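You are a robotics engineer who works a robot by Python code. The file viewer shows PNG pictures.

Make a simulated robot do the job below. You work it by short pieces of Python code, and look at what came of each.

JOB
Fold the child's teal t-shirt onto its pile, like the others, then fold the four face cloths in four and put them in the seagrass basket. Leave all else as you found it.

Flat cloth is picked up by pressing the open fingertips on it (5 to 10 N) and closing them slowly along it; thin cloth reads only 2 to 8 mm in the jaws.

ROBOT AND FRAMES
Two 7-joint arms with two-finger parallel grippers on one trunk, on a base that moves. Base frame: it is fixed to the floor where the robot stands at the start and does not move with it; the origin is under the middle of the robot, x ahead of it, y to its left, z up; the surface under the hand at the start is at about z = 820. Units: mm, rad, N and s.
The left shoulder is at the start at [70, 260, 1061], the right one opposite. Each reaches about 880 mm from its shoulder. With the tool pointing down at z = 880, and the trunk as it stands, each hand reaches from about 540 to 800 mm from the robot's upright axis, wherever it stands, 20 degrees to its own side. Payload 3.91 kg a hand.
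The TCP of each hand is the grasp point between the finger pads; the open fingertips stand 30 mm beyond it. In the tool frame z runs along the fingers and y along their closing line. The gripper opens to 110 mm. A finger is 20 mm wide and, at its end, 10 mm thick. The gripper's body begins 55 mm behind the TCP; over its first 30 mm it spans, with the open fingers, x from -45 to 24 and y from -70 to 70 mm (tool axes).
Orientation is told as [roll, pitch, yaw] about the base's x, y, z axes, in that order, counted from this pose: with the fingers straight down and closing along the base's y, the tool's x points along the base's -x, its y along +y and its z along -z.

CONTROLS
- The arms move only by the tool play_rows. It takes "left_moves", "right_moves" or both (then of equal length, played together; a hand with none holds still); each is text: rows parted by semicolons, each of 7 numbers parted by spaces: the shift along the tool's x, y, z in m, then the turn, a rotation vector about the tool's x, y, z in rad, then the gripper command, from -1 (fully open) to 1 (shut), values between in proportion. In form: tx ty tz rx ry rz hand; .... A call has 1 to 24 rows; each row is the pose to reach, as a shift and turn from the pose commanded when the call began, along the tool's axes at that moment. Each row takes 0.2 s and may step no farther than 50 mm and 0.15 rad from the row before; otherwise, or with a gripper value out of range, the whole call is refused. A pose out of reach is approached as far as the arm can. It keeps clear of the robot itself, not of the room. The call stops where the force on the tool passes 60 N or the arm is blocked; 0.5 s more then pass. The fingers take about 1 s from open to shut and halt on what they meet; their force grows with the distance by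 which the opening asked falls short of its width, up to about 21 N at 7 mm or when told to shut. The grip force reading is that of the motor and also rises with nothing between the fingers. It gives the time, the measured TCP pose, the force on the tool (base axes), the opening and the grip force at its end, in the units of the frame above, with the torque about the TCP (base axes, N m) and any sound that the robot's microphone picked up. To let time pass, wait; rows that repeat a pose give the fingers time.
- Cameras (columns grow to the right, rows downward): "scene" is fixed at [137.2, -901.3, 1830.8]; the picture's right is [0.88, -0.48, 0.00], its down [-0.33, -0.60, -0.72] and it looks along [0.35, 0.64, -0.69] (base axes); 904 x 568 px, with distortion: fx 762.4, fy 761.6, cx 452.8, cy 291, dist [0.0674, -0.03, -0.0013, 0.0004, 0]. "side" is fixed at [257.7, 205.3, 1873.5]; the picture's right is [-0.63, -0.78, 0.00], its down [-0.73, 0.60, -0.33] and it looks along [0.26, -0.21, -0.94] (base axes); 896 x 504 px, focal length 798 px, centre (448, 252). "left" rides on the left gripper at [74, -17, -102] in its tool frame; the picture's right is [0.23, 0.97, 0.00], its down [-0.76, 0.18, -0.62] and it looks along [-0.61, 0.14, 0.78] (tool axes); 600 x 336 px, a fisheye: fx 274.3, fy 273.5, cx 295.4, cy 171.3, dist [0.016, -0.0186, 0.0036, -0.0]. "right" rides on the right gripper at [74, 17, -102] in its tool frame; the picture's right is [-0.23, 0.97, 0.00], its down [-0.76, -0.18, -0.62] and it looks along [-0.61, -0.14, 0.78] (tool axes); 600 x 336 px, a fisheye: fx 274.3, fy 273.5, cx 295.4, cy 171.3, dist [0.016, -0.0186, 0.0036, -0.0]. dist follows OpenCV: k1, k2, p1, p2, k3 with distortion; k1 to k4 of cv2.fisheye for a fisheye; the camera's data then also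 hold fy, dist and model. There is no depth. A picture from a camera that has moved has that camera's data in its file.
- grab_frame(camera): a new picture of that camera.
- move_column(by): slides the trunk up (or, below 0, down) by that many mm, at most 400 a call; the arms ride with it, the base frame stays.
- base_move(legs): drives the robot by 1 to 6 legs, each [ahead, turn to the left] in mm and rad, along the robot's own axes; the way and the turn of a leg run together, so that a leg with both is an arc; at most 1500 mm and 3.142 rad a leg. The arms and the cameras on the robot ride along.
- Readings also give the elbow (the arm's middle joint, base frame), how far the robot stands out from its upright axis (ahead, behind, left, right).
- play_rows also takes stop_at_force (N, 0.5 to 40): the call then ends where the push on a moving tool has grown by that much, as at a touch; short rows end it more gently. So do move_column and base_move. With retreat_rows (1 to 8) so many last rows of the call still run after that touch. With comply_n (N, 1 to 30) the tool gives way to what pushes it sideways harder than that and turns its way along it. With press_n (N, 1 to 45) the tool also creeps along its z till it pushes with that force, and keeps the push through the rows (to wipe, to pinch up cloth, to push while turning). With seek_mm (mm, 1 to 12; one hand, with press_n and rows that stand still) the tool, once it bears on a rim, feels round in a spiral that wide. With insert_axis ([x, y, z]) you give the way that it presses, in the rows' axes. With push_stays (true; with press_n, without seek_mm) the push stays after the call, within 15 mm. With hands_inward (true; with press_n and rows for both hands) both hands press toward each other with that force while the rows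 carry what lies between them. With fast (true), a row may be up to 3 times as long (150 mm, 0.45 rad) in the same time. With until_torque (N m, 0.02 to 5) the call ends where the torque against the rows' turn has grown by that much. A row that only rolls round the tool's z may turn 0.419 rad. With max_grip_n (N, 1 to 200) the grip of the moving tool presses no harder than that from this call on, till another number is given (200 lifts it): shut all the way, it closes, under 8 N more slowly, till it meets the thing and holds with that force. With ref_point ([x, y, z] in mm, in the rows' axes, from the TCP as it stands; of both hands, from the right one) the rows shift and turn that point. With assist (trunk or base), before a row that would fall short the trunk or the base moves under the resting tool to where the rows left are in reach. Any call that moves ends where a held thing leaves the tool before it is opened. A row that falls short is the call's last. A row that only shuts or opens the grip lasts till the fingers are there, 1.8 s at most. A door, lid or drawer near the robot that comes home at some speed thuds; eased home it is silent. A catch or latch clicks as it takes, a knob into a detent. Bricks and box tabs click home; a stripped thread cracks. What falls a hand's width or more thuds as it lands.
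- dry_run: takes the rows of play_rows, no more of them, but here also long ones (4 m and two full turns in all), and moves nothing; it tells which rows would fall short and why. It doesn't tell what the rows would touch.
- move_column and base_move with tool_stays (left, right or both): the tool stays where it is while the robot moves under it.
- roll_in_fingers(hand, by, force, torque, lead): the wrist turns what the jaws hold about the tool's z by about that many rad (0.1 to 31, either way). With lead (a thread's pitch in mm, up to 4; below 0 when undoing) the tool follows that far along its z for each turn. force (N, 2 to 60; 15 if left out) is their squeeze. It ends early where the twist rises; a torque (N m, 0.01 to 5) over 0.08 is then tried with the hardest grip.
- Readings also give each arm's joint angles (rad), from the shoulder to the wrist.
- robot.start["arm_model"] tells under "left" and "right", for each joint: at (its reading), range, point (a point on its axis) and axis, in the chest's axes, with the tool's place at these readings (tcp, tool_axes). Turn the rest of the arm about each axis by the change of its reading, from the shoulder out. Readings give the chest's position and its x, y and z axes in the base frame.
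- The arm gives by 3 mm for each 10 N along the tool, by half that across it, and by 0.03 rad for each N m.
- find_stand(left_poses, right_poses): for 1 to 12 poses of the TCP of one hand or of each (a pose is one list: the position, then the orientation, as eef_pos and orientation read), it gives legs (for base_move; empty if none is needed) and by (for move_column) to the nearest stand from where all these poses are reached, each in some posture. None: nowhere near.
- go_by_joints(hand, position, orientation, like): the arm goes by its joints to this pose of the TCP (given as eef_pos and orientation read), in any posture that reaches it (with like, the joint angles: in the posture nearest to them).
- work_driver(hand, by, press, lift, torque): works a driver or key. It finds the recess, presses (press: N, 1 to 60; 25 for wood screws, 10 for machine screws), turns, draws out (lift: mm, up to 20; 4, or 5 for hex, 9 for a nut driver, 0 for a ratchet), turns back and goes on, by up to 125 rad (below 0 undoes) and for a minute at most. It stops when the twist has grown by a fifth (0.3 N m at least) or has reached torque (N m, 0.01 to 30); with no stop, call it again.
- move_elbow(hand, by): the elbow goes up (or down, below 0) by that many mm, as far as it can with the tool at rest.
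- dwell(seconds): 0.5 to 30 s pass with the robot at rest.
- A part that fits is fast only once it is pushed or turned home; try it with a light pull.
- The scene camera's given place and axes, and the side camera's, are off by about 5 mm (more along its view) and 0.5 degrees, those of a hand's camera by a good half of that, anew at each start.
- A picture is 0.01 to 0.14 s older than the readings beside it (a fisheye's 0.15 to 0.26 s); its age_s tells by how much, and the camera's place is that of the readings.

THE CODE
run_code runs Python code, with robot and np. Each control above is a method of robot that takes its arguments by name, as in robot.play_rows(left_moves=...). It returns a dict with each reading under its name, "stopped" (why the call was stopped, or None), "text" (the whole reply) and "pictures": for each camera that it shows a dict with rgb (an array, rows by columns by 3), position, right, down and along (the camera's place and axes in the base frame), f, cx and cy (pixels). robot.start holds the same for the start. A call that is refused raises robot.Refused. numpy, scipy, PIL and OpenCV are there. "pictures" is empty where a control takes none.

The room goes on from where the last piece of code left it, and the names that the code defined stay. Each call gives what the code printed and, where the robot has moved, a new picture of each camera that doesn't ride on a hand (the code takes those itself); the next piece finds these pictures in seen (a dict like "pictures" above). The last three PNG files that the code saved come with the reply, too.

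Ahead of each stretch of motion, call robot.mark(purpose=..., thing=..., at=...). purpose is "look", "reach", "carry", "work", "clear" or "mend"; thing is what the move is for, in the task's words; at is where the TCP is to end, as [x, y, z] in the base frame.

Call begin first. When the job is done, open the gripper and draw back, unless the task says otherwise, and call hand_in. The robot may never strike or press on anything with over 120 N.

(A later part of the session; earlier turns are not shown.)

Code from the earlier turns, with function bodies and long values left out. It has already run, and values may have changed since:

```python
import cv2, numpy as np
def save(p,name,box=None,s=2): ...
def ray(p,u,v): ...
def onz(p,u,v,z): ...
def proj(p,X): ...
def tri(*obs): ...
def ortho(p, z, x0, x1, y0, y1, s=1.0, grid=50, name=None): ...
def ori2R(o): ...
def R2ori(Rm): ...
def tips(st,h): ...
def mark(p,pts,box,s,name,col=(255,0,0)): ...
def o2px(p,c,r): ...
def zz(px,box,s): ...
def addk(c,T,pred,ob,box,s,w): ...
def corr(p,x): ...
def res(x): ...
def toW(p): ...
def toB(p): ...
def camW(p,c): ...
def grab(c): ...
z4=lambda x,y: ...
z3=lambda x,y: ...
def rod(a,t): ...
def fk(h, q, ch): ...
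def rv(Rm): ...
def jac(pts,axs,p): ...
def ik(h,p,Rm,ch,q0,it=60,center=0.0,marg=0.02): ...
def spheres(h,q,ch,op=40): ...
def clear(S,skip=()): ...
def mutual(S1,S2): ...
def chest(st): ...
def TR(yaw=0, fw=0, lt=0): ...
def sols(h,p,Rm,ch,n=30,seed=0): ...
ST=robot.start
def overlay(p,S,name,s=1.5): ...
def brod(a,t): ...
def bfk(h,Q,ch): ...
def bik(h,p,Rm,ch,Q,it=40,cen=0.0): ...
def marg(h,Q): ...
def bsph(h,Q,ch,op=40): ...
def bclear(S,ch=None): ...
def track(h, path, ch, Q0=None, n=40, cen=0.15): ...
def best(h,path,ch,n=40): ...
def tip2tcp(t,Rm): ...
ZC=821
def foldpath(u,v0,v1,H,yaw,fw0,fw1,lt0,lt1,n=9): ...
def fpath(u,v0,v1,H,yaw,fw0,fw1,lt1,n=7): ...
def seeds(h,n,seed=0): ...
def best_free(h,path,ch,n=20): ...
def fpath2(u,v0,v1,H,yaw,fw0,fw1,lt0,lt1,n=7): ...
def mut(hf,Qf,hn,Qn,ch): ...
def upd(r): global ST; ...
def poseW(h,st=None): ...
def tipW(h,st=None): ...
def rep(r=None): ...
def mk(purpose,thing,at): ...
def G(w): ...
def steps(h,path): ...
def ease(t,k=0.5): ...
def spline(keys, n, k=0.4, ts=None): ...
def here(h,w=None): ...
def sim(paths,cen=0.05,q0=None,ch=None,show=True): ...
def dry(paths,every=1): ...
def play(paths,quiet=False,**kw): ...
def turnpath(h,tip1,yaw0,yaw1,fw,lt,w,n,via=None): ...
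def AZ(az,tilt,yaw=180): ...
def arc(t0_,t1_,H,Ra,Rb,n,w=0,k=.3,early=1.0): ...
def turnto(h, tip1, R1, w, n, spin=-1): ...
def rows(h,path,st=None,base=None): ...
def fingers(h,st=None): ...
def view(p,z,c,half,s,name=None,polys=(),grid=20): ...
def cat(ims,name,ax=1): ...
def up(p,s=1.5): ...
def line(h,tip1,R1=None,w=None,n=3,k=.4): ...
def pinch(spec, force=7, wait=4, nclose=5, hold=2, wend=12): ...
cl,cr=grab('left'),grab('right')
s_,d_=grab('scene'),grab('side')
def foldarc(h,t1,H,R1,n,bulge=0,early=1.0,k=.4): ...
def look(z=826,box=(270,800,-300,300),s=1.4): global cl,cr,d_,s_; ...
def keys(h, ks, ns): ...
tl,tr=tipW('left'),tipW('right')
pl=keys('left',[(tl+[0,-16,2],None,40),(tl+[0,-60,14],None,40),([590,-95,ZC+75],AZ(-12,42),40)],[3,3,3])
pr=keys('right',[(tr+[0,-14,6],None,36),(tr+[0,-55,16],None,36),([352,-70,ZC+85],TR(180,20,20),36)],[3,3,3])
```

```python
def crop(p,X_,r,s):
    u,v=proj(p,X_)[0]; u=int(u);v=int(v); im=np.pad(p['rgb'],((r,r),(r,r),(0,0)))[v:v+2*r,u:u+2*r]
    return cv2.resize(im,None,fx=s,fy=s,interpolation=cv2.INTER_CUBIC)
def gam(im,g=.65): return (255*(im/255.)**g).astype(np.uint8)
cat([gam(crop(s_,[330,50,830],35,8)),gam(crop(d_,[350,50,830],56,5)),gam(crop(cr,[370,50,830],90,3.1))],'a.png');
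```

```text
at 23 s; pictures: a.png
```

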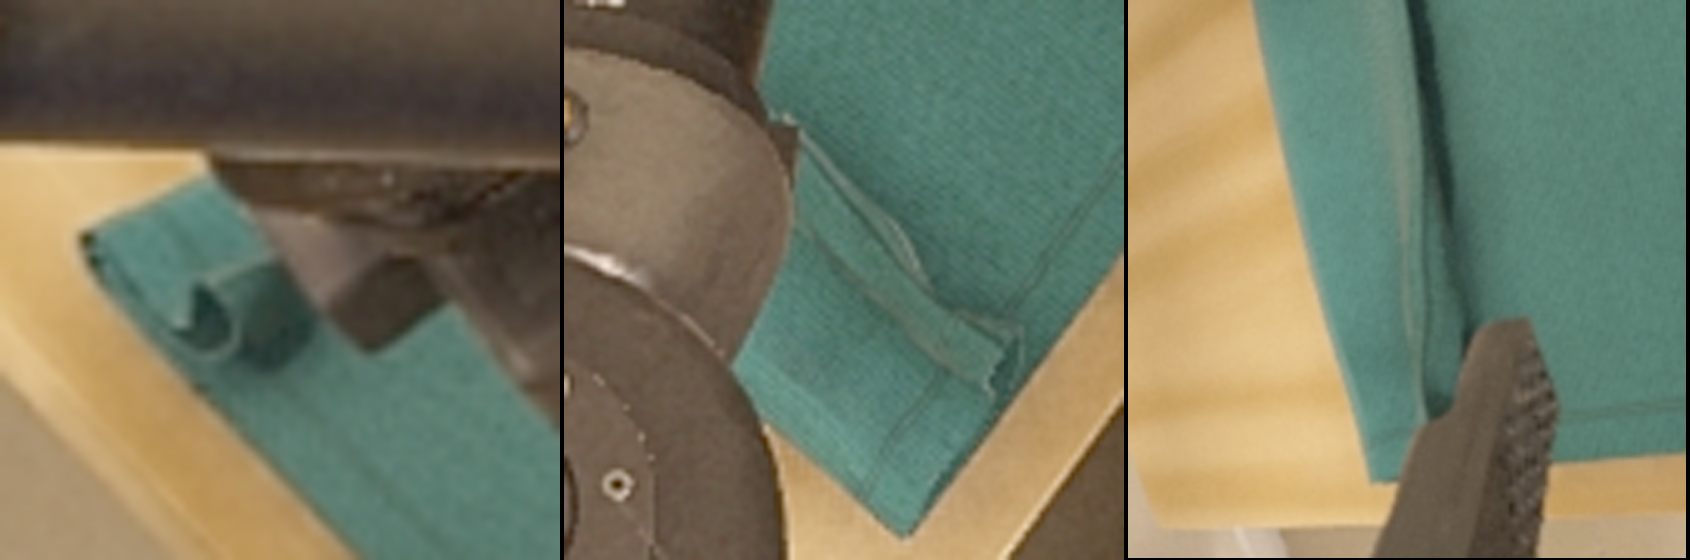

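```python
def uncrop(p,X_,r,s,x,y):
    u,v=proj(p,X_)[0]; return (p,int(u)-r+(x+.5)/s-.5,int(v)-r+(y+.5)/s-.5)
A_=lambda x,y:uncrop(s_,[330,50,830],35,8,x,y); B_=lambda x,y:uncrop(d_,[350,50,830],56,5,x-564,y)
print('free end',tri(A_(178,328),B_(990,390)),'top',tri(A_(195,278),B_(1003,345)),'outer',tri(A_(238,325),B_(1022,345)),'apex',tri(A_(83,238),B_(903,537)))
def onu(p,x,y,u):
    o,d=ray(p,x,y); return (o+d*(u-o[0])/d[0]).round(1)
for px in((178,328),(195,278),(238,325),(205,352),(83,238),(100,232),(105,290)): print(px,onu(*A_(*px),302))
```

```text
free end (array([303.9,  49.2, 835.1]), [2.2, 2.2]) top (array([307.6,  40.5, 855.5]), [2.5, 2.5]) outer (array([307.9,  34.9, 842.8]), [1.7, 1.7]) apex (array([301.2,  90.4, 833.7]), [0.1, 0.1])
(178, 328) [302.   50.2 834.7]
(195, 278) [302.   33.  863.9]
(238, 325) [302.   15.5 862.6]
(205, 352) [302.   38.1 836.3]
(83, 238) [302.   93.  831.1]
(100, 232) [302.   81.6 841.6]
(105, 290) [302.   88.1 817.8]
at 23 s; pictures: none, as the robot has not moved
```

```python
Rn=AZ(-25,15)
for ti in(25,30,35):
    Rf=AZ(-15,ti)
    tf=np.array([636,-216,ZC+35.]); tn=np.array([343,-138,ZC+35.])
    pl=keys('left',[([470,10,ZC+95],AZ(-10,28),14),([338,74,ZC+45],AZ(-15,15),14),([334,70,ZC+17],None,14),([334,0,ZC+15],AZ(-18,15),14),([340,-70,ZC+36],AZ(-22,15),30),(tn,Rn,34)],[4,5,2,6,3,3])
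    pr=keys('right',[([400,-190,ZC+100],TR(180,25,5),34),([540,-216,ZC+80],Rf,34),([610,-216,ZC+48],Rf,34),(tf,Rf,34)],[6,7,6,4])
    print(ti,steps('left',pl),steps('right',pr)); q=sim({'left':pl,'right':pr}); dry({'left':pl,'right':pr})
    pl2=[(tn-[0,0,31],Rn,34)]+arc([350,-126,ZC+4],[346,-40,ZC+20],30,Rn,TR(180,20,-15),12)
    pr2=[(tf-[0,0,30],Rf,34)]+arc([643,-203,ZC+5],[640,36,ZC+24],75,Rf,AZ(5,45),12,early=2.5)
    sim({'left':pl2,'right':pr2},q0={h:q[h][-1] for h in q}); dry({'left':pl[2::3]+pl2,'right':pr[2::3]+pr2})
```

```text
25 (np.float64(44.3), np.float64(0.062)) (np.float64(26.5), np.float64(0.046))
left end q [ 1.18 -0.34 -1.93  1.28 -1.15 -0.53 -0.41] margin 0.06 at 22 clear 61.0 0 (61, 'shelf/w5') err 0.0 at 6
right end q [ 1.3   0.23 -2.    0.93 -0.8  -0.31 -0.57] margin 0.35 at 2 clear -18.0 20 (-18, 'shelf/w5') err 0.0 at 5
 mutual (53, 'w6/cam')
dry: every row is in reach
left end q [ 1.07  0.06 -1.87  1.7  -0.96 -0.89 -0.11] margin 0.06 at 0 clear 36.0 0 (36, 'pile/body') err 0.0 at 10
right end q [ 1.13 -0.18 -2.05  0.7  -0.44 -0.59 -0.85] margin 0.22 at 12 clear 4.0 2 (4, 'shelf/w5') err 0.0 at 12
 mutual (29, 'cam/w6')
dry: every row is in reach
30 (np.float64(44.3), np.float64(0.062)) (np.float64(26.5), np.float64(0.046))
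left end q [ 1.18 -0.34 -1.93  1.28 -1.15 -0.53 -0.41] margin 0.06 at 22 clear 61.0 0 (61, 'shelf/w5') err 0.0 at 6
right end q [ 1.29  0.26 -2.    1.02 -0.74 -0.44 -0.54] margin 0.35 at 2 clear -1.0 21 (-1, 'shelf/w5') err 0.0 at 5
 mutual (53, 'w6/cam')
dry: every row is in reach
left end q [ 1.07  0.06 -1.87  1.7  -0.96 -0.89 -0.11] margin 0.06 at 0 clear 36.0 0 (36, 'pile/body') err 0.0 at 10
right end q [ 1.13 -0.18 -2.04  0.7  -0.44 -0.59 -0.85] margin 0.22 at 12 clear 16.0 2 (16, 'shelf/w5') err 0.0 at 12
 mutual (29, 'cam/w6')
dry: every row is in reach
35 (np.float64(44.3), np.float64(0.062)) (np.float64(26.5), np.float64(0.047))
left end q [ 1.18 -0.34 -1.93  1.28 -1.15 -0.53 -0.41] margin 0.06 at 22 clear 61.0 0 (61, 'shelf/w5') err 0.0 at 6
right end q [ 1.28  0.28 -2.02  1.09 -0.68 -0.56 -0.53] margin 0.35 at 2 clear 17.0 22 (17, 'shelf/w5') err 0.0 at 6
 mutual (53, 'w6/cam')
dry: every row is in reach
left end q [ 1.07  0.06 -1.87  1.7  -0.96 -0.89 -0.11] margin 0.06 at 0 clear 36.0 0 (36, 'pile/body') err 0.0 at 10
right end q [ 1.13 -0.18 -2.04  0.7  -0.44 -0.59 -0.85] margin 0.22 at 12 clear 11.0 0 (11, 'pile/body') err 0.0 at 12
 mutual (29, 'cam/w6')
dry: every row is in reach
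at 23 s; pictures: scene, side
```

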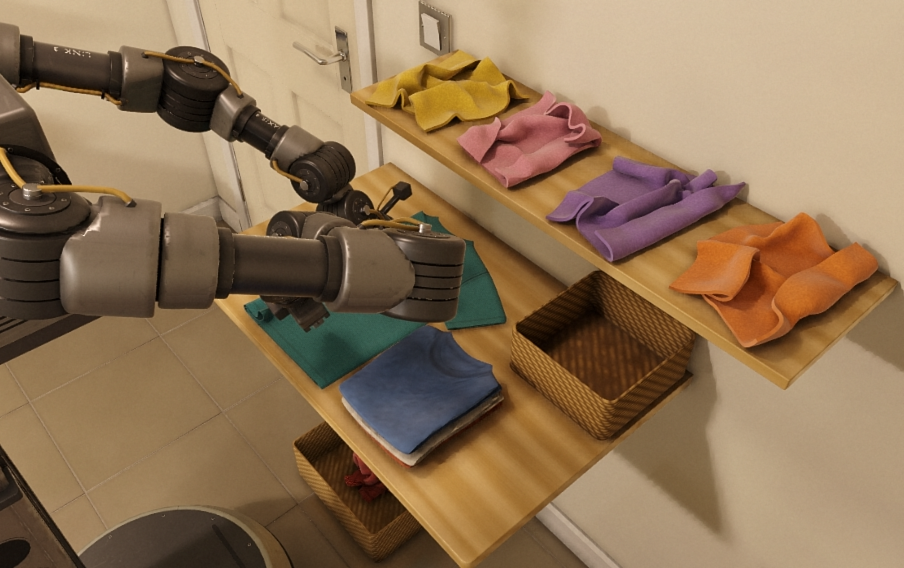

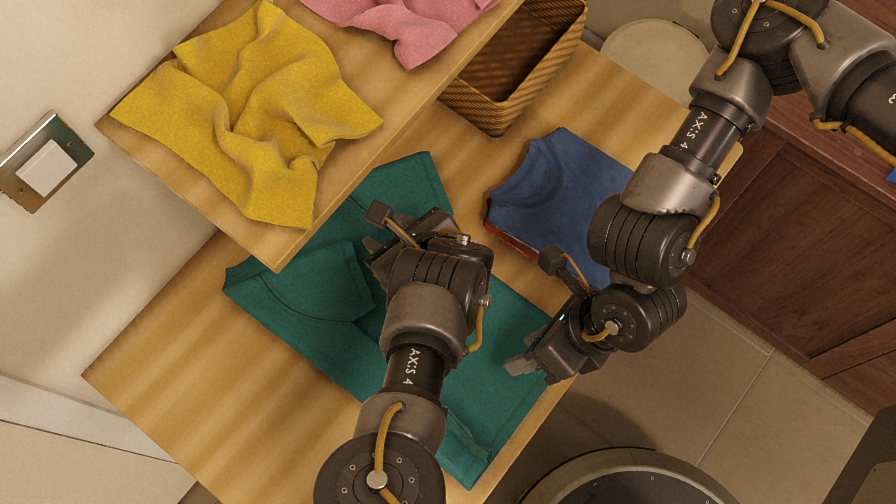

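```python
ch=chest(ST)
for ti,uu in((28,626),(33,626),(36,626)):
    Rf=AZ(-15,ti); p=tip2tcp([uu,-211,ZC+18],Rf)
    Q,e=bik('right',p,Rf,ch,seeds('right',150),it=40); Q=Q[(e<1)]; Q=Q[np.argsort(Q[:,2])][::6]
    print(ti)
    for q_ in Q: print('  ',q_,fk('right',q_,ch)[0][3].round(),clear(bsph('right',q_[None],ch)[0],skip=('counter',)),clear(bsph('right',q_[None],ch)[0],skip=('counter','pile')))
```

```text
28
   [ 1.43  0.09 -2.56  1.04 -0.54 -0.18 -0.12] [ 374. -269. 1281.] (11, 'shelf/w5') (11, 'shelf/w5')
   [ 1.43  0.09 -2.56  1.04 -0.54 -0.18 -0.12] [ 374. -269. 1281.] (11, 'shelf/w5') (11, 'shelf/w5')
   [ 1.42  0.09 -2.55  1.04 -0.54 -0.18 -0.12] [ 374. -269. 1281.] (11, 'shelf/w5') (11, 'shelf/w5')
   [ 1.42  0.1  -2.53  1.03 -0.55 -0.19 -0.14] [ 373. -271. 1279.] (11, 'shelf/w5') (11, 'shelf/w5')
   [ 1.3   0.22 -2.11  0.99 -0.72 -0.37 -0.47] [ 360. -309. 1245.] (11, 'shelf/w5') (11, 'shelf/w5')
   [ 1.2   0.27 -1.83  0.97 -0.78 -0.5  -0.68] [ 348. -326. 1219.] (15, 'shelf/w5') (15, 'shelf/w5')
   [ 1.15  0.29 -1.69  0.97 -0.8  -0.57 -0.79] [ 340. -332. 1205.] (19, 'shelf/w5') (19, 'shelf/w5')
   [ 1.1   0.3  -1.58  0.96 -0.81 -0.63 -0.87] [ 334. -335. 1194.] (23, 'shelf/w5') (23, 'shelf/w5')
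   [ 1.04  0.31 -1.42  0.96 -0.81 -0.71 -0.99] [ 324. -339. 1178.] (28, 'pile/body') (29, 'shelf/w5')
   [ 0.96  0.31 -1.24  0.97 -0.79 -0.81 -1.15] [ 312. -341. 1159.] (28, 'pile/body') (34, 'shelf/w5')
   [ 0.92  0.31 -1.15  0.98 -0.77 -0.86 -1.23] [ 305. -341. 1149.] (28, 'pile/body') (37, 'shelf/w5')
   [ 0.82  0.29 -0.93  1.   -0.7  -0.97 -1.46] [ 287. -336. 1124.] (28, 'pile/body') (49, 'shelf/w5')
   [ 0.78  0.27 -0.85  1.01 -0.65 -1.02 -1.56] [ 279. -333. 1113.] (28, 'pile/body') (56, 'shelf/w5')
   [ 0.72  0.25 -0.73  1.03 -0.56 -1.08 -1.73] [ 267. -325. 1098.] (28, 'pile/body') (57, 'basketF/body')
   [ 0.68  0.22 -0.65  1.05 -0.46 -1.12 -1.89] [ 257. -317. 1086.] (28, 'pile/body') (57, 'basketF/body')
   [ 0.59  0.13 -0.46  1.09 -0.14 -1.18 -2.33] [ 235. -287. 1062.] (28, 'pile/body') (57, 'basketF/body')
   [ 0.54  0.   -0.31  1.08  0.24 -1.17 -2.82] [ 223. -244. 1052.] (28, 'pile/body') (57, 'basketF/body')
   [ 0.55 -0.14 -0.11  1.03  0.56 -1.07  2.99] [ 225. -195. 1059.] (28, 'pile/body') (57, 'basketF/body')
   [ 0.55 -0.14 -0.11  1.03  0.56 -1.07  2.99] [ 225. -195. 1059.] (28, 'pile/body') (57, 'basketF/body')
   [ 0.56 -0.17 -0.07  1.03  0.59 -1.05  2.93] [ 227. -188. 1061.] (28, 'pile/body') (57, 'basketF/body')
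   [ 0.56 -0.19 -0.03  1.02  0.63 -1.03  2.86] [ 228. -181. 1064.] (28, 'pile/body') (57, 'basketF/body')
   [ 0.59 -0.25  0.09  1.    0.7  -0.96  2.7 ] [ 233. -162. 1073.] (28, 'pile/body') (57, 'basketF/body')
   [ 0.63 -0.32  0.25  0.98  0.77 -0.87  2.51] [ 240. -141. 1086.] (28, 'pile/body') (57, 'basketF/body')
   [ 0.66 -0.36  0.37  0.97  0.79 -0.8   2.4 ] [ 245. -129. 1096.] (28, 'pile/body') (57, 'basketF/body')
33
   [ 1.42  0.09 -2.56  1.09 -0.53 -0.32 -0.09] [ 373. -270. 1278.] (19, 'pile/body') (26, 'shelf/w5')
   [ 1.42  0.09 -2.55  1.09 -0.53 -0.32 -0.1 ] [ 373. -271. 1278.] (19, 'pile/body') (26, 'shelf/w5')
   [ 1.41  0.1  -2.54  1.09 -0.54 -0.33 -0.11] [ 373. -273. 1277.] (19, 'pile/body') (26, 'shelf/w5')
   [ 1.35  0.19 -2.3   1.07 -0.62 -0.42 -0.31] [ 365. -300. 1257.] (19, 'pile/body') (26, 'shelf/w5')
   [ 1.26  0.25 -2.05  1.06 -0.68 -0.52 -0.5 ] [ 354. -321. 1235.] (19, 'pile/body') (28, 'shelf/w5')
   [ 1.16  0.31 -1.79  1.05 -0.71 -0.64 -0.72] [ 339. -339. 1207.] (19, 'pile/body') (35, 'shelf/w5')
   [ 1.11  0.32 -1.67  1.05 -0.71 -0.7  -0.82] [ 332. -344. 1195.] (19, 'pile/body') (40, 'shelf/w5')
   [ 1.04  0.34 -1.52  1.05 -0.7  -0.77 -0.95] [ 321. -349. 1177.] (19, 'pile/body') (47, 'shelf/w5')
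   [ 1.    0.34 -1.43  1.06 -0.69 -0.81 -1.03] [ 314. -352. 1167.] (19, 'pile/body') (52, 'shelf/w5')
   [ 0.92  0.35 -1.26  1.06 -0.66 -0.88 -1.19] [ 301. -353. 1147.] (19, 'pile/body') (59, 'shelf/w5')
   [ 0.85  0.34 -1.11  1.08 -0.6  -0.95 -1.36] [ 287. -351. 1129.] (19, 'pile/body') (59, 'basketF/body')
   [ 0.79  0.32 -1.    1.09 -0.55 -1.   -1.5 ] [ 276. -348. 1115.] (19, 'pile/body') (59, 'basketF/body')
   [ 0.71  0.29 -0.86  1.11 -0.44 -1.05 -1.7 ] [ 260. -340. 1095.] (19, 'pile/body') (59, 'basketF/body')
   [ 0.68  0.27 -0.8   1.12 -0.38 -1.08 -1.81] [ 252. -334. 1086.] (19, 'pile/body') (59, 'basketF/body')
   [ 0.61  0.22 -0.67  1.13 -0.22 -1.11 -2.07] [ 237. -318. 1069.] (19, 'pile/body') (59, 'basketF/body')
   [ 0.54  0.13 -0.51  1.14  0.05 -1.13 -2.45] [ 219. -286. 1051.] (19, 'pile/body') (59, 'basketF/body')
   [ 0.49 -0.03 -0.29  1.11  0.4  -1.07 -2.98] [ 209. -231. 1043.] (19, 'pile/body') (59, 'basketF/body')
   [ 0.5  -0.15 -0.11  1.09  0.56 -0.99  2.99] [ 209. -193. 1048.] (19, 'pile/body') (59, 'basketF/body')
   [ 0.5  -0.15 -0.11  1.09  0.56 -0.99  2.99] [ 209. -193. 1048.] (19, 'pile/body') (59, 'basketF/body')
   [ 0.5  -0.15 -0.11  1.09  0.56 -0.98  2.99] [ 209. -192. 1048.] (19, 'pile/body') (59, 'basketF/body')
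   [ 0.51 -0.18 -0.06  1.08  0.59 -0.96  2.92] [ 210. -183. 1051.] (19, 'pile/body') (59, 'basketF/body')
   [ 0.51 -0.21 -0.    1.07  0.62 -0.93  2.84] [ 212. -173. 1054.] (19, 'pile/body') (59, 'basketF/body')
   [ 0.55 -0.31  0.19  1.06  0.68 -0.83  2.61] [ 218. -143. 1068.] (19, 'pile/body') (59, 'basketF/body')
   [ 0.57 -0.35  0.29  1.05  0.7  -0.78  2.5 ] [ 222. -130. 1077.] (19, 'pile/body') (59, 'basketF/body')
36
   [ 1.41  0.09 -2.56  1.12 -0.53 -0.4  -0.08] [ 372. -271. 1275.] (14, 'pile/body') (36, 'shelf/w5')
   [ 1.41  0.1  -2.55  1.12 -0.53 -0.41 -0.09] [ 372. -271. 1275.] (14, 'pile/body') (36, 'shelf/w5')
   [ 1.4   0.11 -2.52  1.11 -0.54 -0.42 -0.11] [ 372. -275. 1273.] (14, 'pile/body') (36, 'shelf/w5')
   [ 1.3   0.23 -2.19  1.1  -0.62 -0.54 -0.39] [ 359. -313. 1244.] (14, 'pile/body') (37, 'shelf/w5')
   [ 1.22  0.28 -1.99  1.09 -0.65 -0.63 -0.57] [ 348. -331. 1223.] (14, 'pile/body') (41, 'shelf/w5')
   [ 1.14  0.32 -1.79  1.09 -0.65 -0.71 -0.74] [ 335. -344. 1202.] (14, 'pile/body') (48, 'shelf/w5')
   [ 1.12  0.33 -1.74  1.09 -0.65 -0.73 -0.78] [ 332. -347. 1197.] (14, 'pile/body') (49, 'shelf/w5')
   [ 1.04  0.35 -1.57  1.1  -0.64 -0.8  -0.94] [ 319. -354. 1176.] (14, 'pile/body') (58, 'shelf/w5')
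   [ 0.99  0.36 -1.47  1.1  -0.62 -0.85 -1.04] [ 311. -357. 1164.] (14, 'pile/body') (61, 'basketF/body')
   [ 0.91  0.36 -1.31  1.11 -0.57 -0.91 -1.21] [ 296. -359. 1144.] (14, 'pile/body') (61, 'basketF/body')
   [ 0.87  0.36 -1.23  1.11 -0.54 -0.94 -1.29] [ 289. -359. 1135.] (14, 'pile/body') (61, 'basketF/body')
   [ 0.79  0.35 -1.09  1.13 -0.46 -0.99 -1.48] [ 274. -355. 1115.] (14, 'pile/body') (61, 'basketF/body')
   [ 0.71  0.32 -0.93  1.14 -0.35 -1.04 -1.71] [ 256. -347. 1094.] (14, 'pile/body') (61, 'basketF/body')
   [ 0.67  0.3  -0.86  1.15 -0.28 -1.06 -1.82] [ 248. -341. 1084.] (14, 'pile/body') (61, 'basketF/body')
   [ 0.59  0.24 -0.72  1.16 -0.11 -1.09 -2.11] [ 230. -322. 1064.] (14, 'pile/body') (61, 'basketF/body')
   [ 0.51  0.13 -0.53  1.16  0.16 -1.08 -2.52] [ 211. -284. 1045.] (14, 'pile/body') (61, 'basketF/body')
   [ 0.47 -0.   -0.35  1.14  0.38 -1.03 -2.91] [ 202. -241. 1038.] (14, 'pile/body') (61, 'basketF/body')
   [ 0.47 -0.15 -0.11  1.11  0.55 -0.93  2.99] [ 200. -191. 1043.] (14, 'pile/body') (61, 'basketF/body')
   [ 0.47 -0.15 -0.11  1.11  0.55 -0.93  2.99] [ 200. -191. 1043.] (14, 'pile/body') (61, 'basketF/body')
   [ 0.47 -0.15 -0.11  1.11  0.55 -0.93  2.99] [ 200. -191. 1043.] (14, 'pile/body') (61, 'basketF/body')
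   [ 0.47 -0.16 -0.1   1.11  0.56 -0.92  2.97] [ 200. -188. 1043.] (14, 'pile/body') (61, 'basketF/body')
   [ 0.49 -0.25  0.05  1.1   0.61 -0.85  2.78] [ 203. -162. 1052.] (14, 'pile/body') (61, 'basketF/body')
   [ 0.51 -0.32  0.19  1.09  0.64 -0.78  2.62] [ 208. -140. 1062.] (14, 'pile/body') (61, 'basketF/body')
   [ 0.53 -0.35  0.27  1.09  0.65 -0.75  2.54] [ 210. -130. 1068.] (14, 'pile/body') (61, 'basketF/body')
at 23 s; pictures: none, as the robot has not moved
```

```python
Rf=AZ(-15,29); tn=np.array([343,-138,ZC+35.])
pl=keys('left',[([470,10,ZC+95],AZ(-10,28),14),([338,74,ZC+45],AZ(-15,15),14),([334,70,ZC+17],None,14),([334,0,ZC+15],AZ(-18,15),14),([340,-70,ZC+36],AZ(-22,15),30),(tn,Rn,34)],[4,5,2,6,3,3])
pr=keys('right',[([400,-190,ZC+105],TR(180,25,5),34),([545,-211,ZC+88],Rf,34)],[7,9]); pr+= [pr[-1]]*7
q=sim({'left':pl,'right':pr}); dry({'left':pl,'right':pr})
mk('work','teal t-shirt',tn)
r=play({'left':pl,'right':pr}); print(toW(r['right_elbow']))
mk('reach','teal t-shirt',[626,-211,ZC+30])
r=upd(robot.move_elbow(hand='right',by=-120)); rep(); print(toW(r['right_elbow']))
look()
```

```text
left end q [ 1.18 -0.34 -1.93  1.28 -1.15 -0.53 -0.41] margin 0.06 at 22 clear 61.0 0 (61, 'shelf/w5') err 0.0 at 6
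right end q [ 1.41  0.41 -1.99  1.57 -0.99 -0.65 -0.19] margin 0.34 at 3 clear 40.0 22 (40, 'shelf/w5') err 0.0 at 6
 mutual (37, 'cam/w6')
dry: every row is in reach
t 28.3 stopped None chest [ -67.1    8.2 1361.1] 0.0
  left tip [ 342.7 -136.9  854.9] z [ 0.24 -0.1  -0.97] y [-0.42 -0.91 -0.01] op 33.0 gf 0.0 F [0.3 0.  0.1] q [ 1.17 -0.34 -1.91  1.27 -1.17 -0.55 -0.42] (63, 'pile/body')
  right tip [ 545.  -210.4  909.2] z [ 0.46 -0.12 -0.88] y [-0.26 -0.97  0.  ] op 32.9 gf 0.1 F [-0.3 -0.3  0.1] q [ 1.41  0.4  -2.    1.57 -0.99 -0.64 -0.18] (40, 'shelf/w5')
[ 354.97 -376.24 1292.  ]
t 29.7 stopped None chest [ -67.4    7.1 1361.5] 0.0
  left tip [ 342.5 -137.6  855. ] z [ 0.24 -0.1  -0.97] y [-0.42 -0.91 -0.01] op 33.0 gf 0.0 F [ 0.2 -0.3  0.2] q [ 1.17 -0.34 -1.91  1.27 -1.16 -0.55 -0.42] (63, 'pile/body')
  right tip [ 544.6 -210.8  908.5] z [ 0.46 -0.12 -0.88] y [-0.26 -0.97 -0.  ] op 32.9 gf 0.2 F [-0.5 -0.2  0.1] q [ 0.99  0.46 -1.23  1.51 -1.3  -0.97 -0.56] (34, 'shelf/w5')
[ 302.3  -396.15 1177.  ]
at 30 s; pictures: scene, side, a.png, b.png
```

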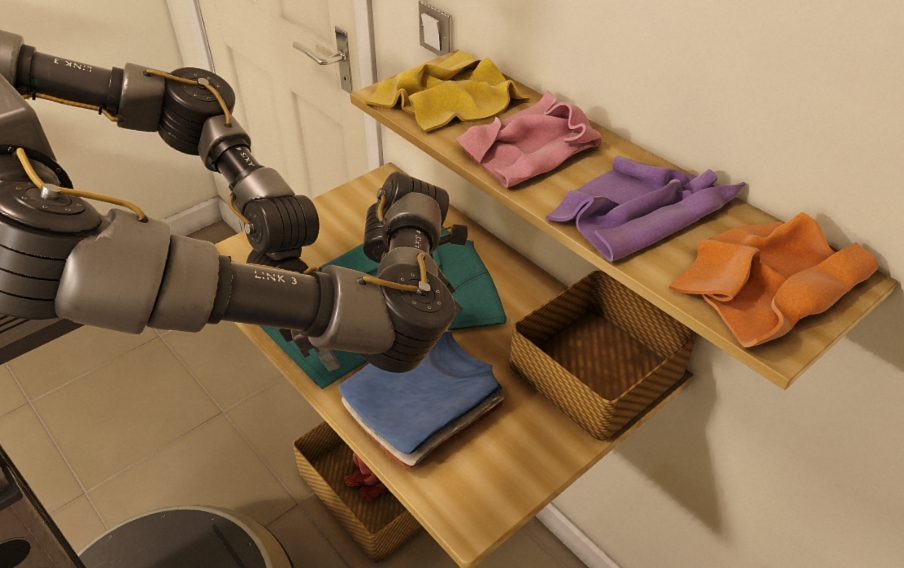

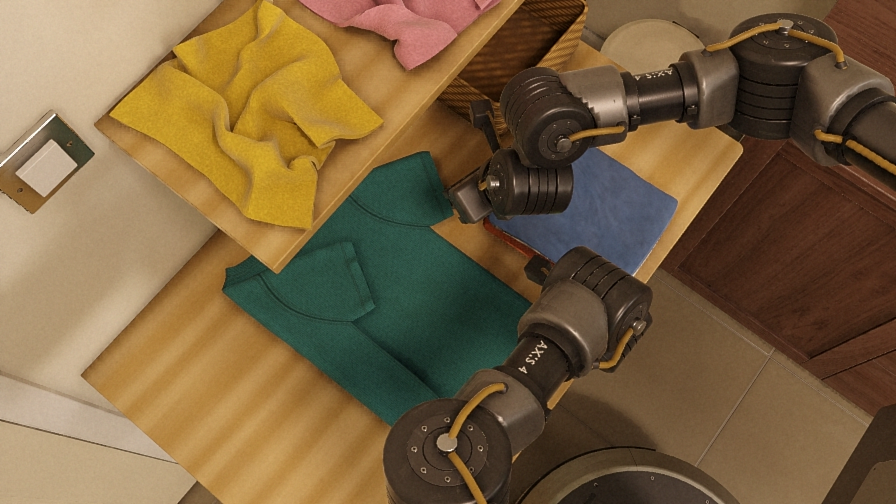

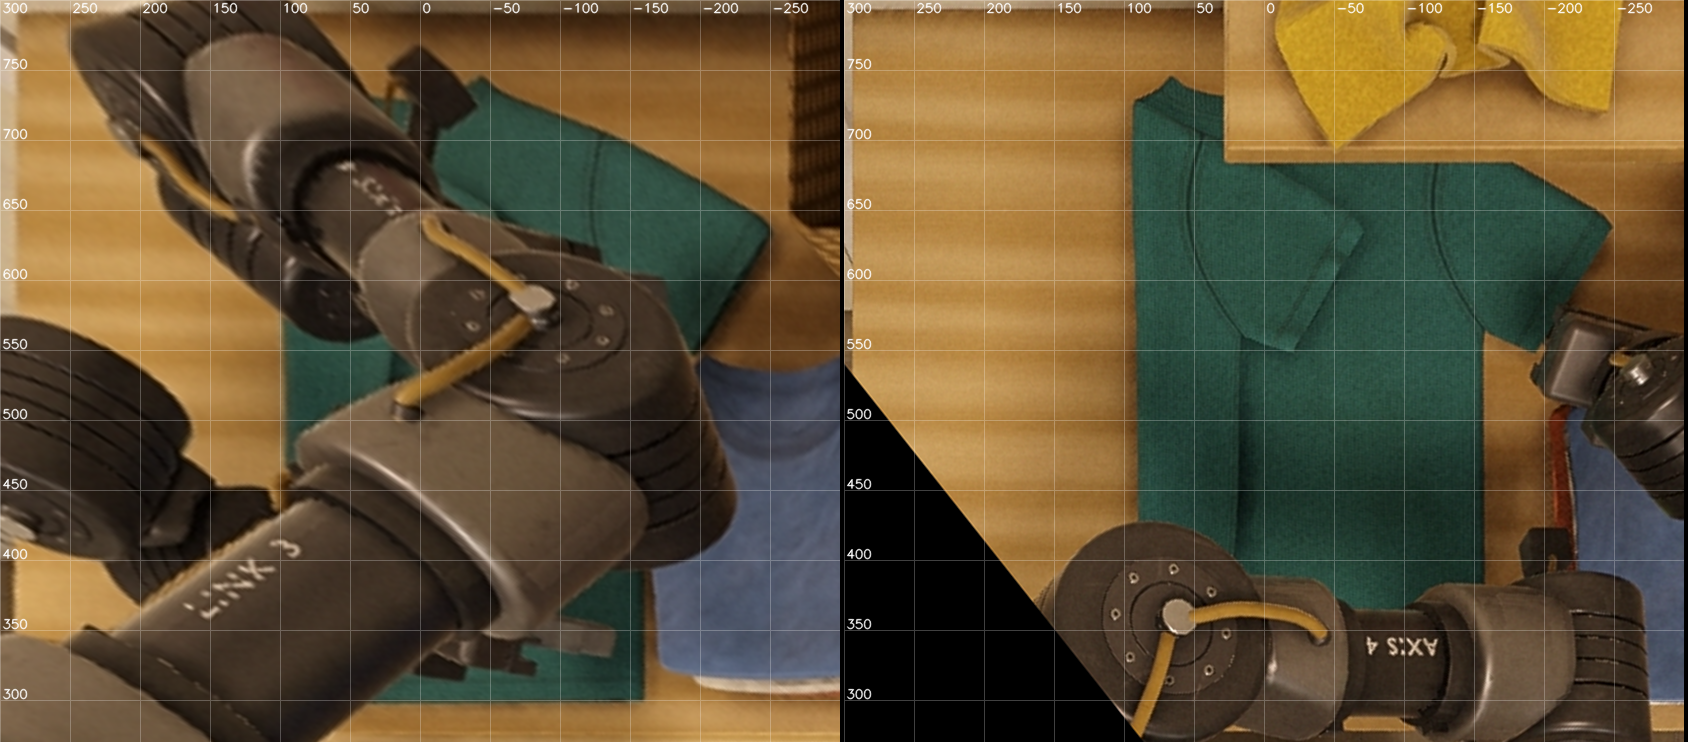

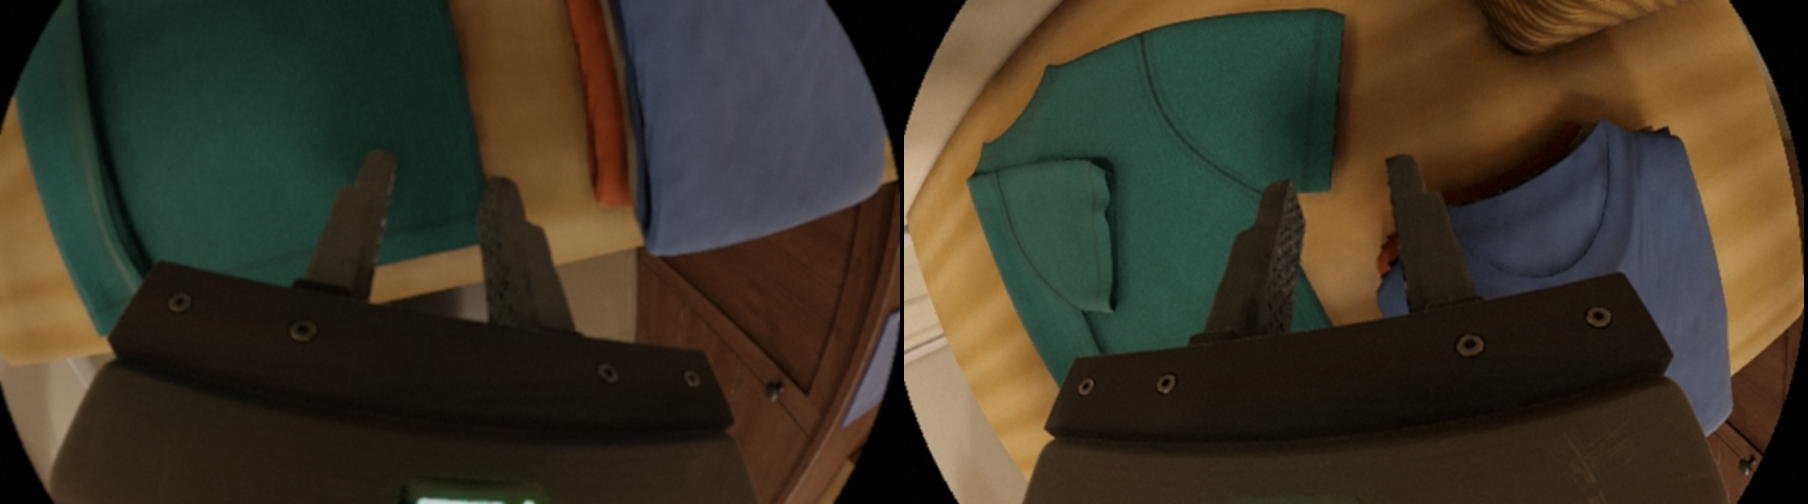

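```python
def foot(tip,Rm,w):
    return [np.array([np.array(tip)+Rm@np.array([sx*10,sy*(w/2+t),0]) for sx,t in((-1,0),(1,0),(1,10),(-1,10))]) for sy in(-1,1)]
Rf=AZ(-15,31)
tf=np.array([628,-211,ZC+11.]); tn=np.array([343,-138,ZC+9.])
cat([view(cl,823,tn,80,4,polys=foot(tn,Rn,34)),view(cr,823,tf,80,4,polys=foot(tf,Rf,34))],'b.png')
pl=line('left',tn,Rn,34,n=7); pr=keys('right',[([592,-211,ZC+50],AZ(-15,33),34),(tf,Rf,34)],[3,4])
q=sim({'left':pl,'right':pr},cen=0.0);q=sim({'left':pl,'right':pr}); dry({'left':pl,'right':pr})
for qq in q['right']: print(clear(bsph('right',qq[None],chest(ST))[0],skip=('counter','pile')),clear(bsph('right',qq[None],chest(ST))[0],skip=('counter','shelf')))
```

```text
left end q [ 1.13 -0.34 -1.95  1.21 -1.09 -0.55 -0.49] margin 0.06 at 6 clear 40.0 6 (40, 'pile/body') err 0.0 at 2
right end q [ 1.    0.32 -1.41  0.98 -0.71 -0.76 -1.06] margin 0.32 at 0 clear 18.0 6 (18, 'pile/body') err 0.0 at 1
 mutual (26, 'cam/w6')
left end q [ 1.09 -0.32 -1.88  1.2  -1.12 -0.6  -0.54] margin 0.06 at 0 clear 40.0 6 (40, 'pile/body') err 0.0 at 6
right end q [ 1.    0.32 -1.41  0.98 -0.71 -0.76 -1.05] margin 0.33 at 0 clear 18.0 6 (18, 'pile/body') err 0.0 at 0
 mutual (26, 'cam/w6')
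dry: every row is in reach
(32, 'shelf/w5') (73, 'pile/finger')
(36, 'shelf/w5') (60, 'pile/body')
(42, 'shelf/w5') (47, 'pile/body')
(43, 'shelf/w5') (37, 'pile/body')
(44, 'shelf/w5') (28, 'pile/body')
(47, 'shelf/w5') (22, 'pile/body')
(48, 'shelf/w5') (18, 'pile/body')
at 30 s; pictures: scene, side, b.png
```

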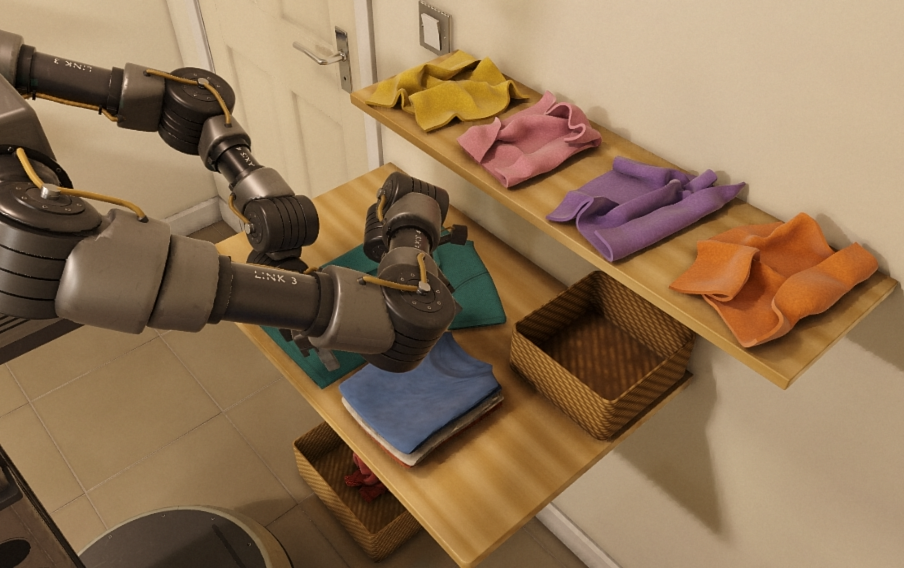

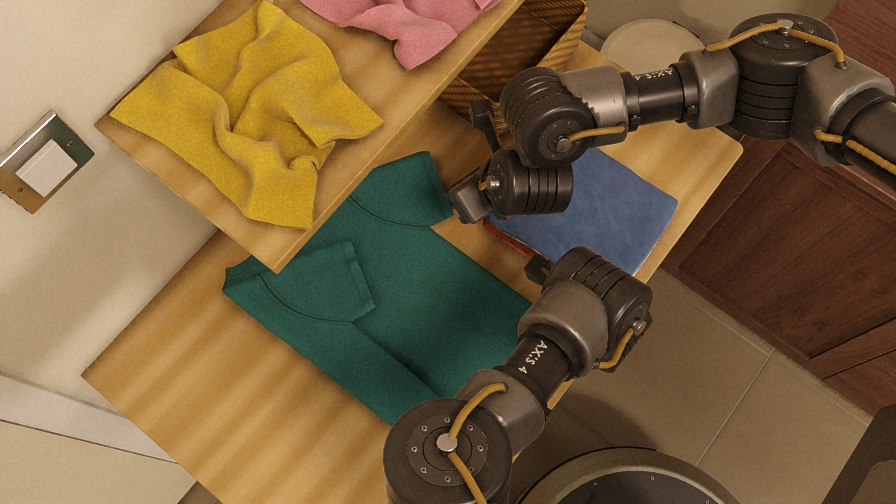

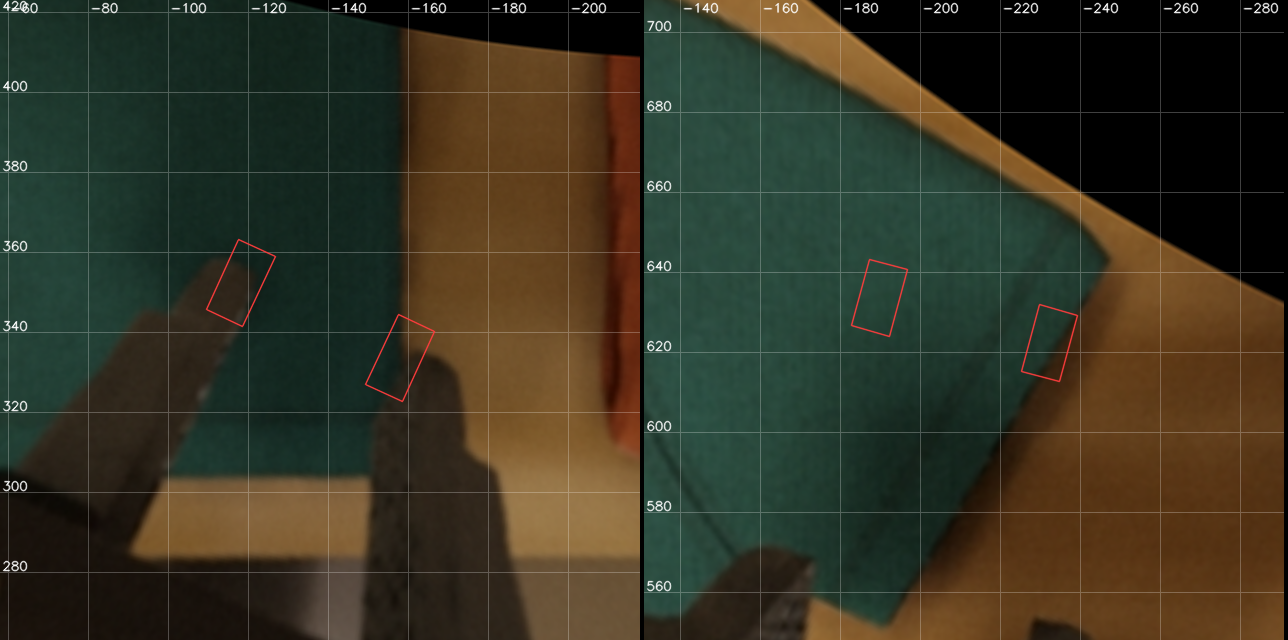

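```python
tf=np.array([628,-209,ZC+11.]); tn=np.array([343,-140,ZC+9.])
pl=line('left',tn,Rn,34,n=7); pr=keys('right',[([592,-210,ZC+50],AZ(-15,33),34),(tf,Rf,34)],[3,4])
mk('reach','teal t-shirt',tf)
play({'left':pl,'right':pr})
r=pinch({'left':-1,'right':-1}); look()
```

```text
t 31.8 stopped None chest [ -67.5    7.3 1361.4] 0.0
  left tip [ 343.2 -140.1  830.6] z [ 0.23 -0.11 -0.97] y [-0.43 -0.9   0.  ] op 33.0 gf 0.1 F [ 0.1 -0.2  0.5] q [ 1.13 -0.35 -1.95  1.2  -1.08 -0.54 -0.5 ] (40, 'pile/body')
  right tip [ 629.  -209.7  833.2] z [ 0.51 -0.14 -0.85] y [-0.26 -0.97  0.  ] op 32.9 gf 0.1 F [-0.3 -0.2  0.3] q [ 1.01  0.32 -1.43  0.99 -0.7  -0.77 -1.04] (18, 'pile/body')
t 34.4 stopped None chest [ -69.4    7.4 1361.5] 0.0
  left tip [ 349.4 -129.8  824.5] z [ 0.23 -0.12 -0.97] y [-0.43 -0.9   0.  ] op 4.4 gf 5.0 F [-0.6 -2.   7.6] q [ 1.13 -0.32 -1.96  1.21 -1.05 -0.54 -0.52] (40, 'pile/body')
  right tip [ 637.2 -197.5  827.8] z [ 0.51 -0.14 -0.85] y [-0.25 -0.97  0.  ] op 4.0 gf 8.4 F [-2.1 -0.7  7.1] q [ 1.01  0.26 -1.44  0.9  -0.67 -0.74 -1.08] (18, 'pile/body')
at 34 s; pictures: scene, side, a.png, b.png
```

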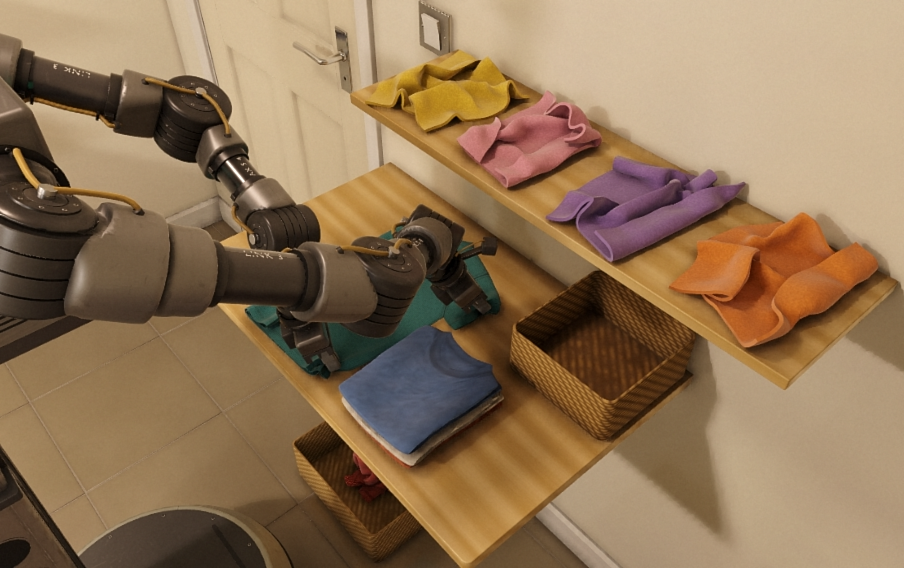

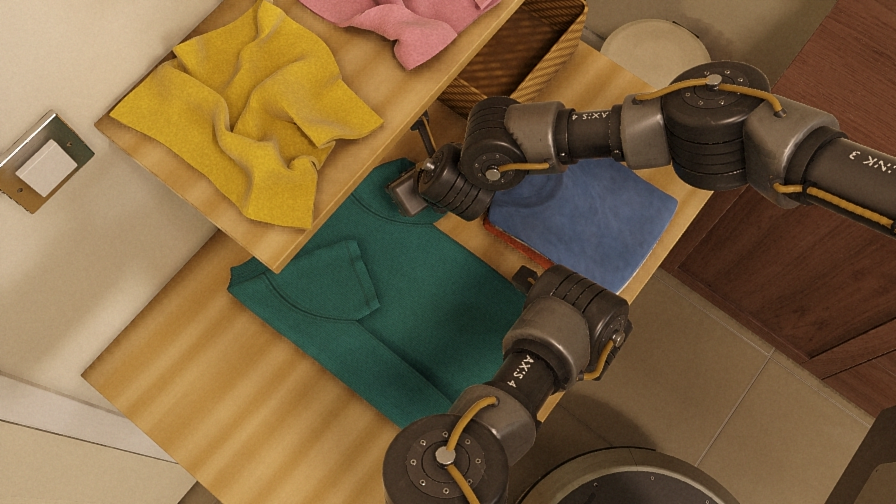

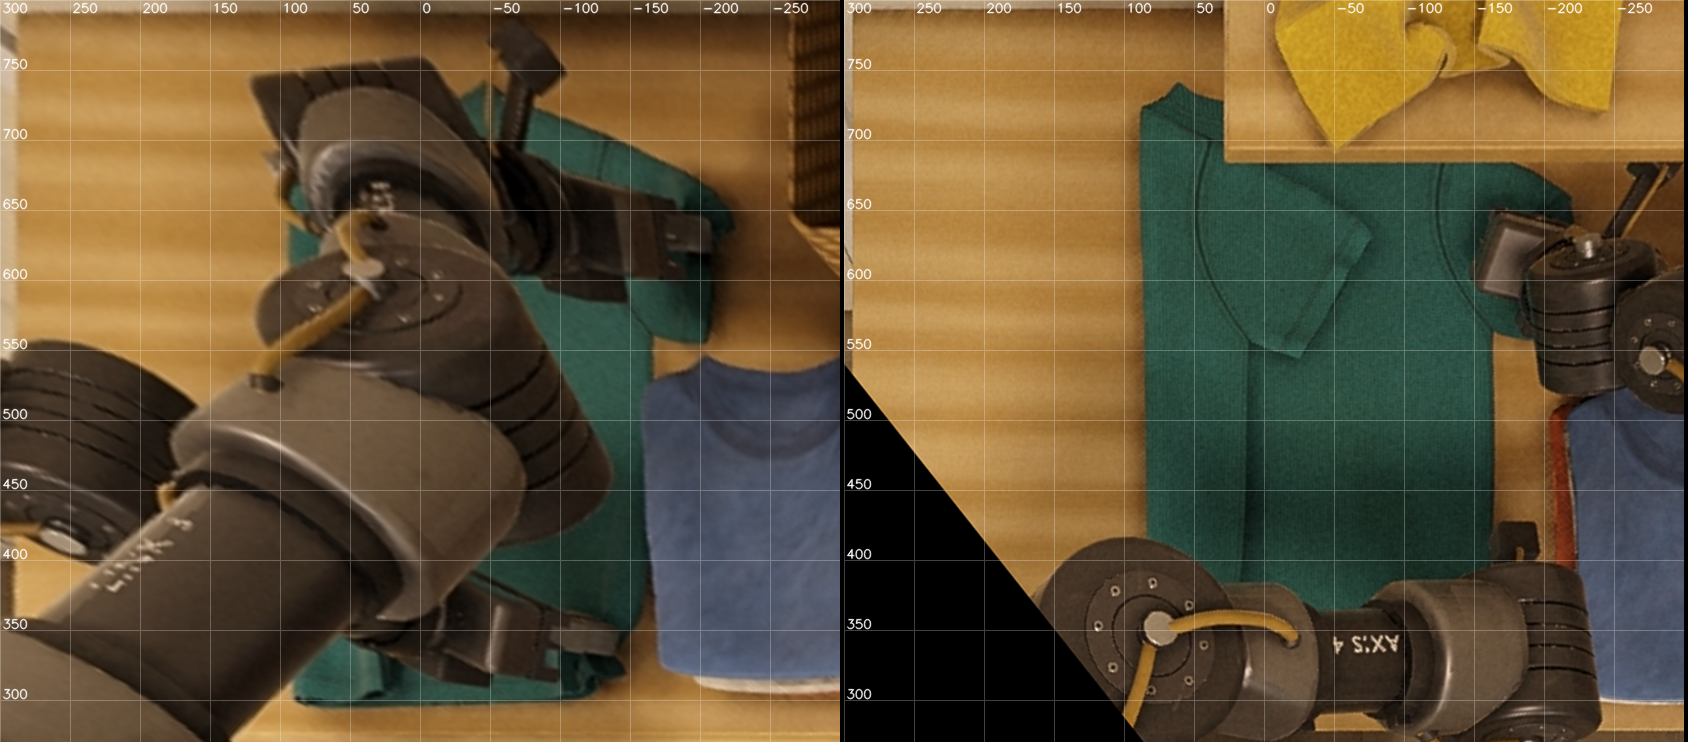

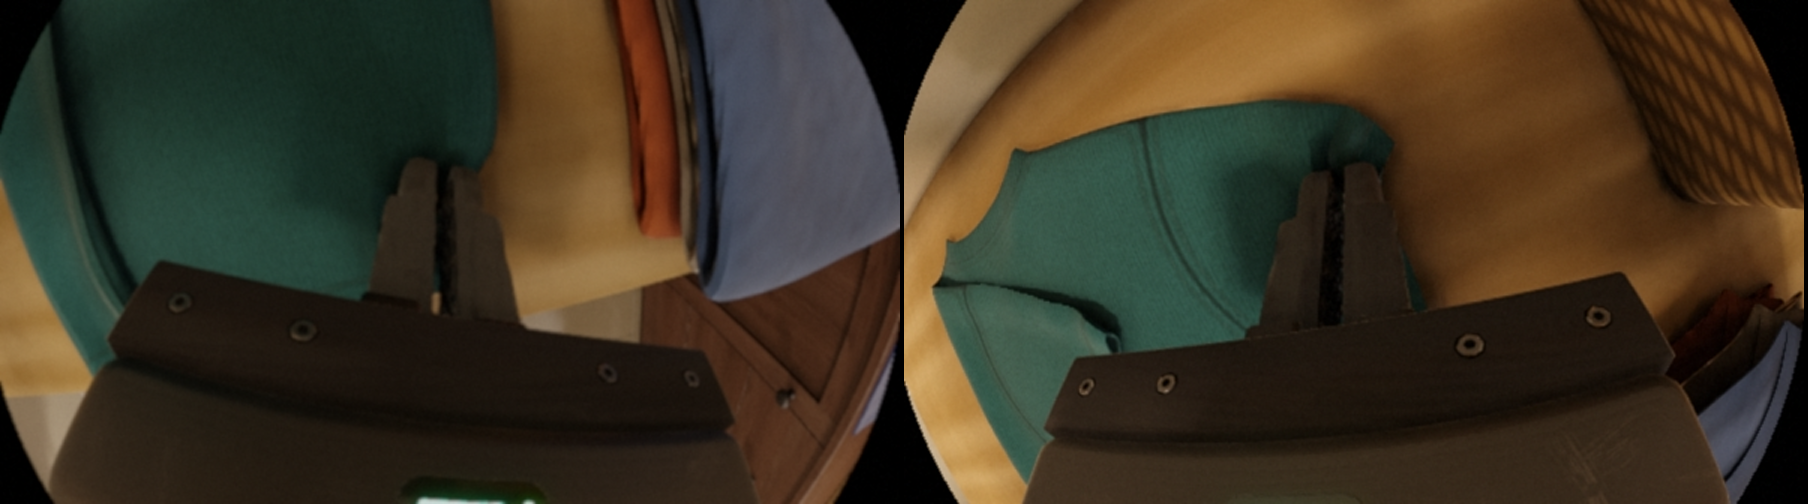

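```python
pr=foldarc('right',[633,15,ZC+30],70,AZ(3,44),15,bulge=-6,early=2.6); pl=foldarc('left',[345,-58,ZC+21],30,TR(180,18,-18),15)
print(steps('left',pl),steps('right',pr)); q=sim({'left':pl,'right':pr}); dry({'left':pl,'right':pr})
print([clear(bsph('right',qq[None],chest(ST))[0]) for qq in q['right']])
```

```text
(np.float64(9.9), np.float64(0.044)) (np.float64(26.8), np.float64(0.075))
left end q [ 1.05  0.07 -1.83  1.67 -0.89 -0.84 -0.2 ] margin 0.1 at 0 clear 45.0 0 (45, 'pile/body') err 0.0 at 0
right end q [ 1.02 -0.04 -1.66  0.85 -0.36 -0.79 -1.24] margin 0.36 at 14 clear 24.0 0 (24, 'pile/body') err 0.0 at 14
 mutual (13, 'cam/w6')
dry: every row is in reach
[(24, 'pile/body'), (30, 'pile/body'), (39, 'pile/body'), (45, 'shelf/w5'), (47, 'shelf/w5'), (52, 'shelf/w5'), (47, 'shelf/w5'), (44, 'shelf/w5'), (44, 'shelf/w5'), (48, 'shelf/w5'), (54, 'shelf/w5'), (62, 'shelf/w5'), (71, 'shelf/w5'), (76, 'counter/body'), (66, 'counter/body')]
at 34 s; pictures: scene, side
```

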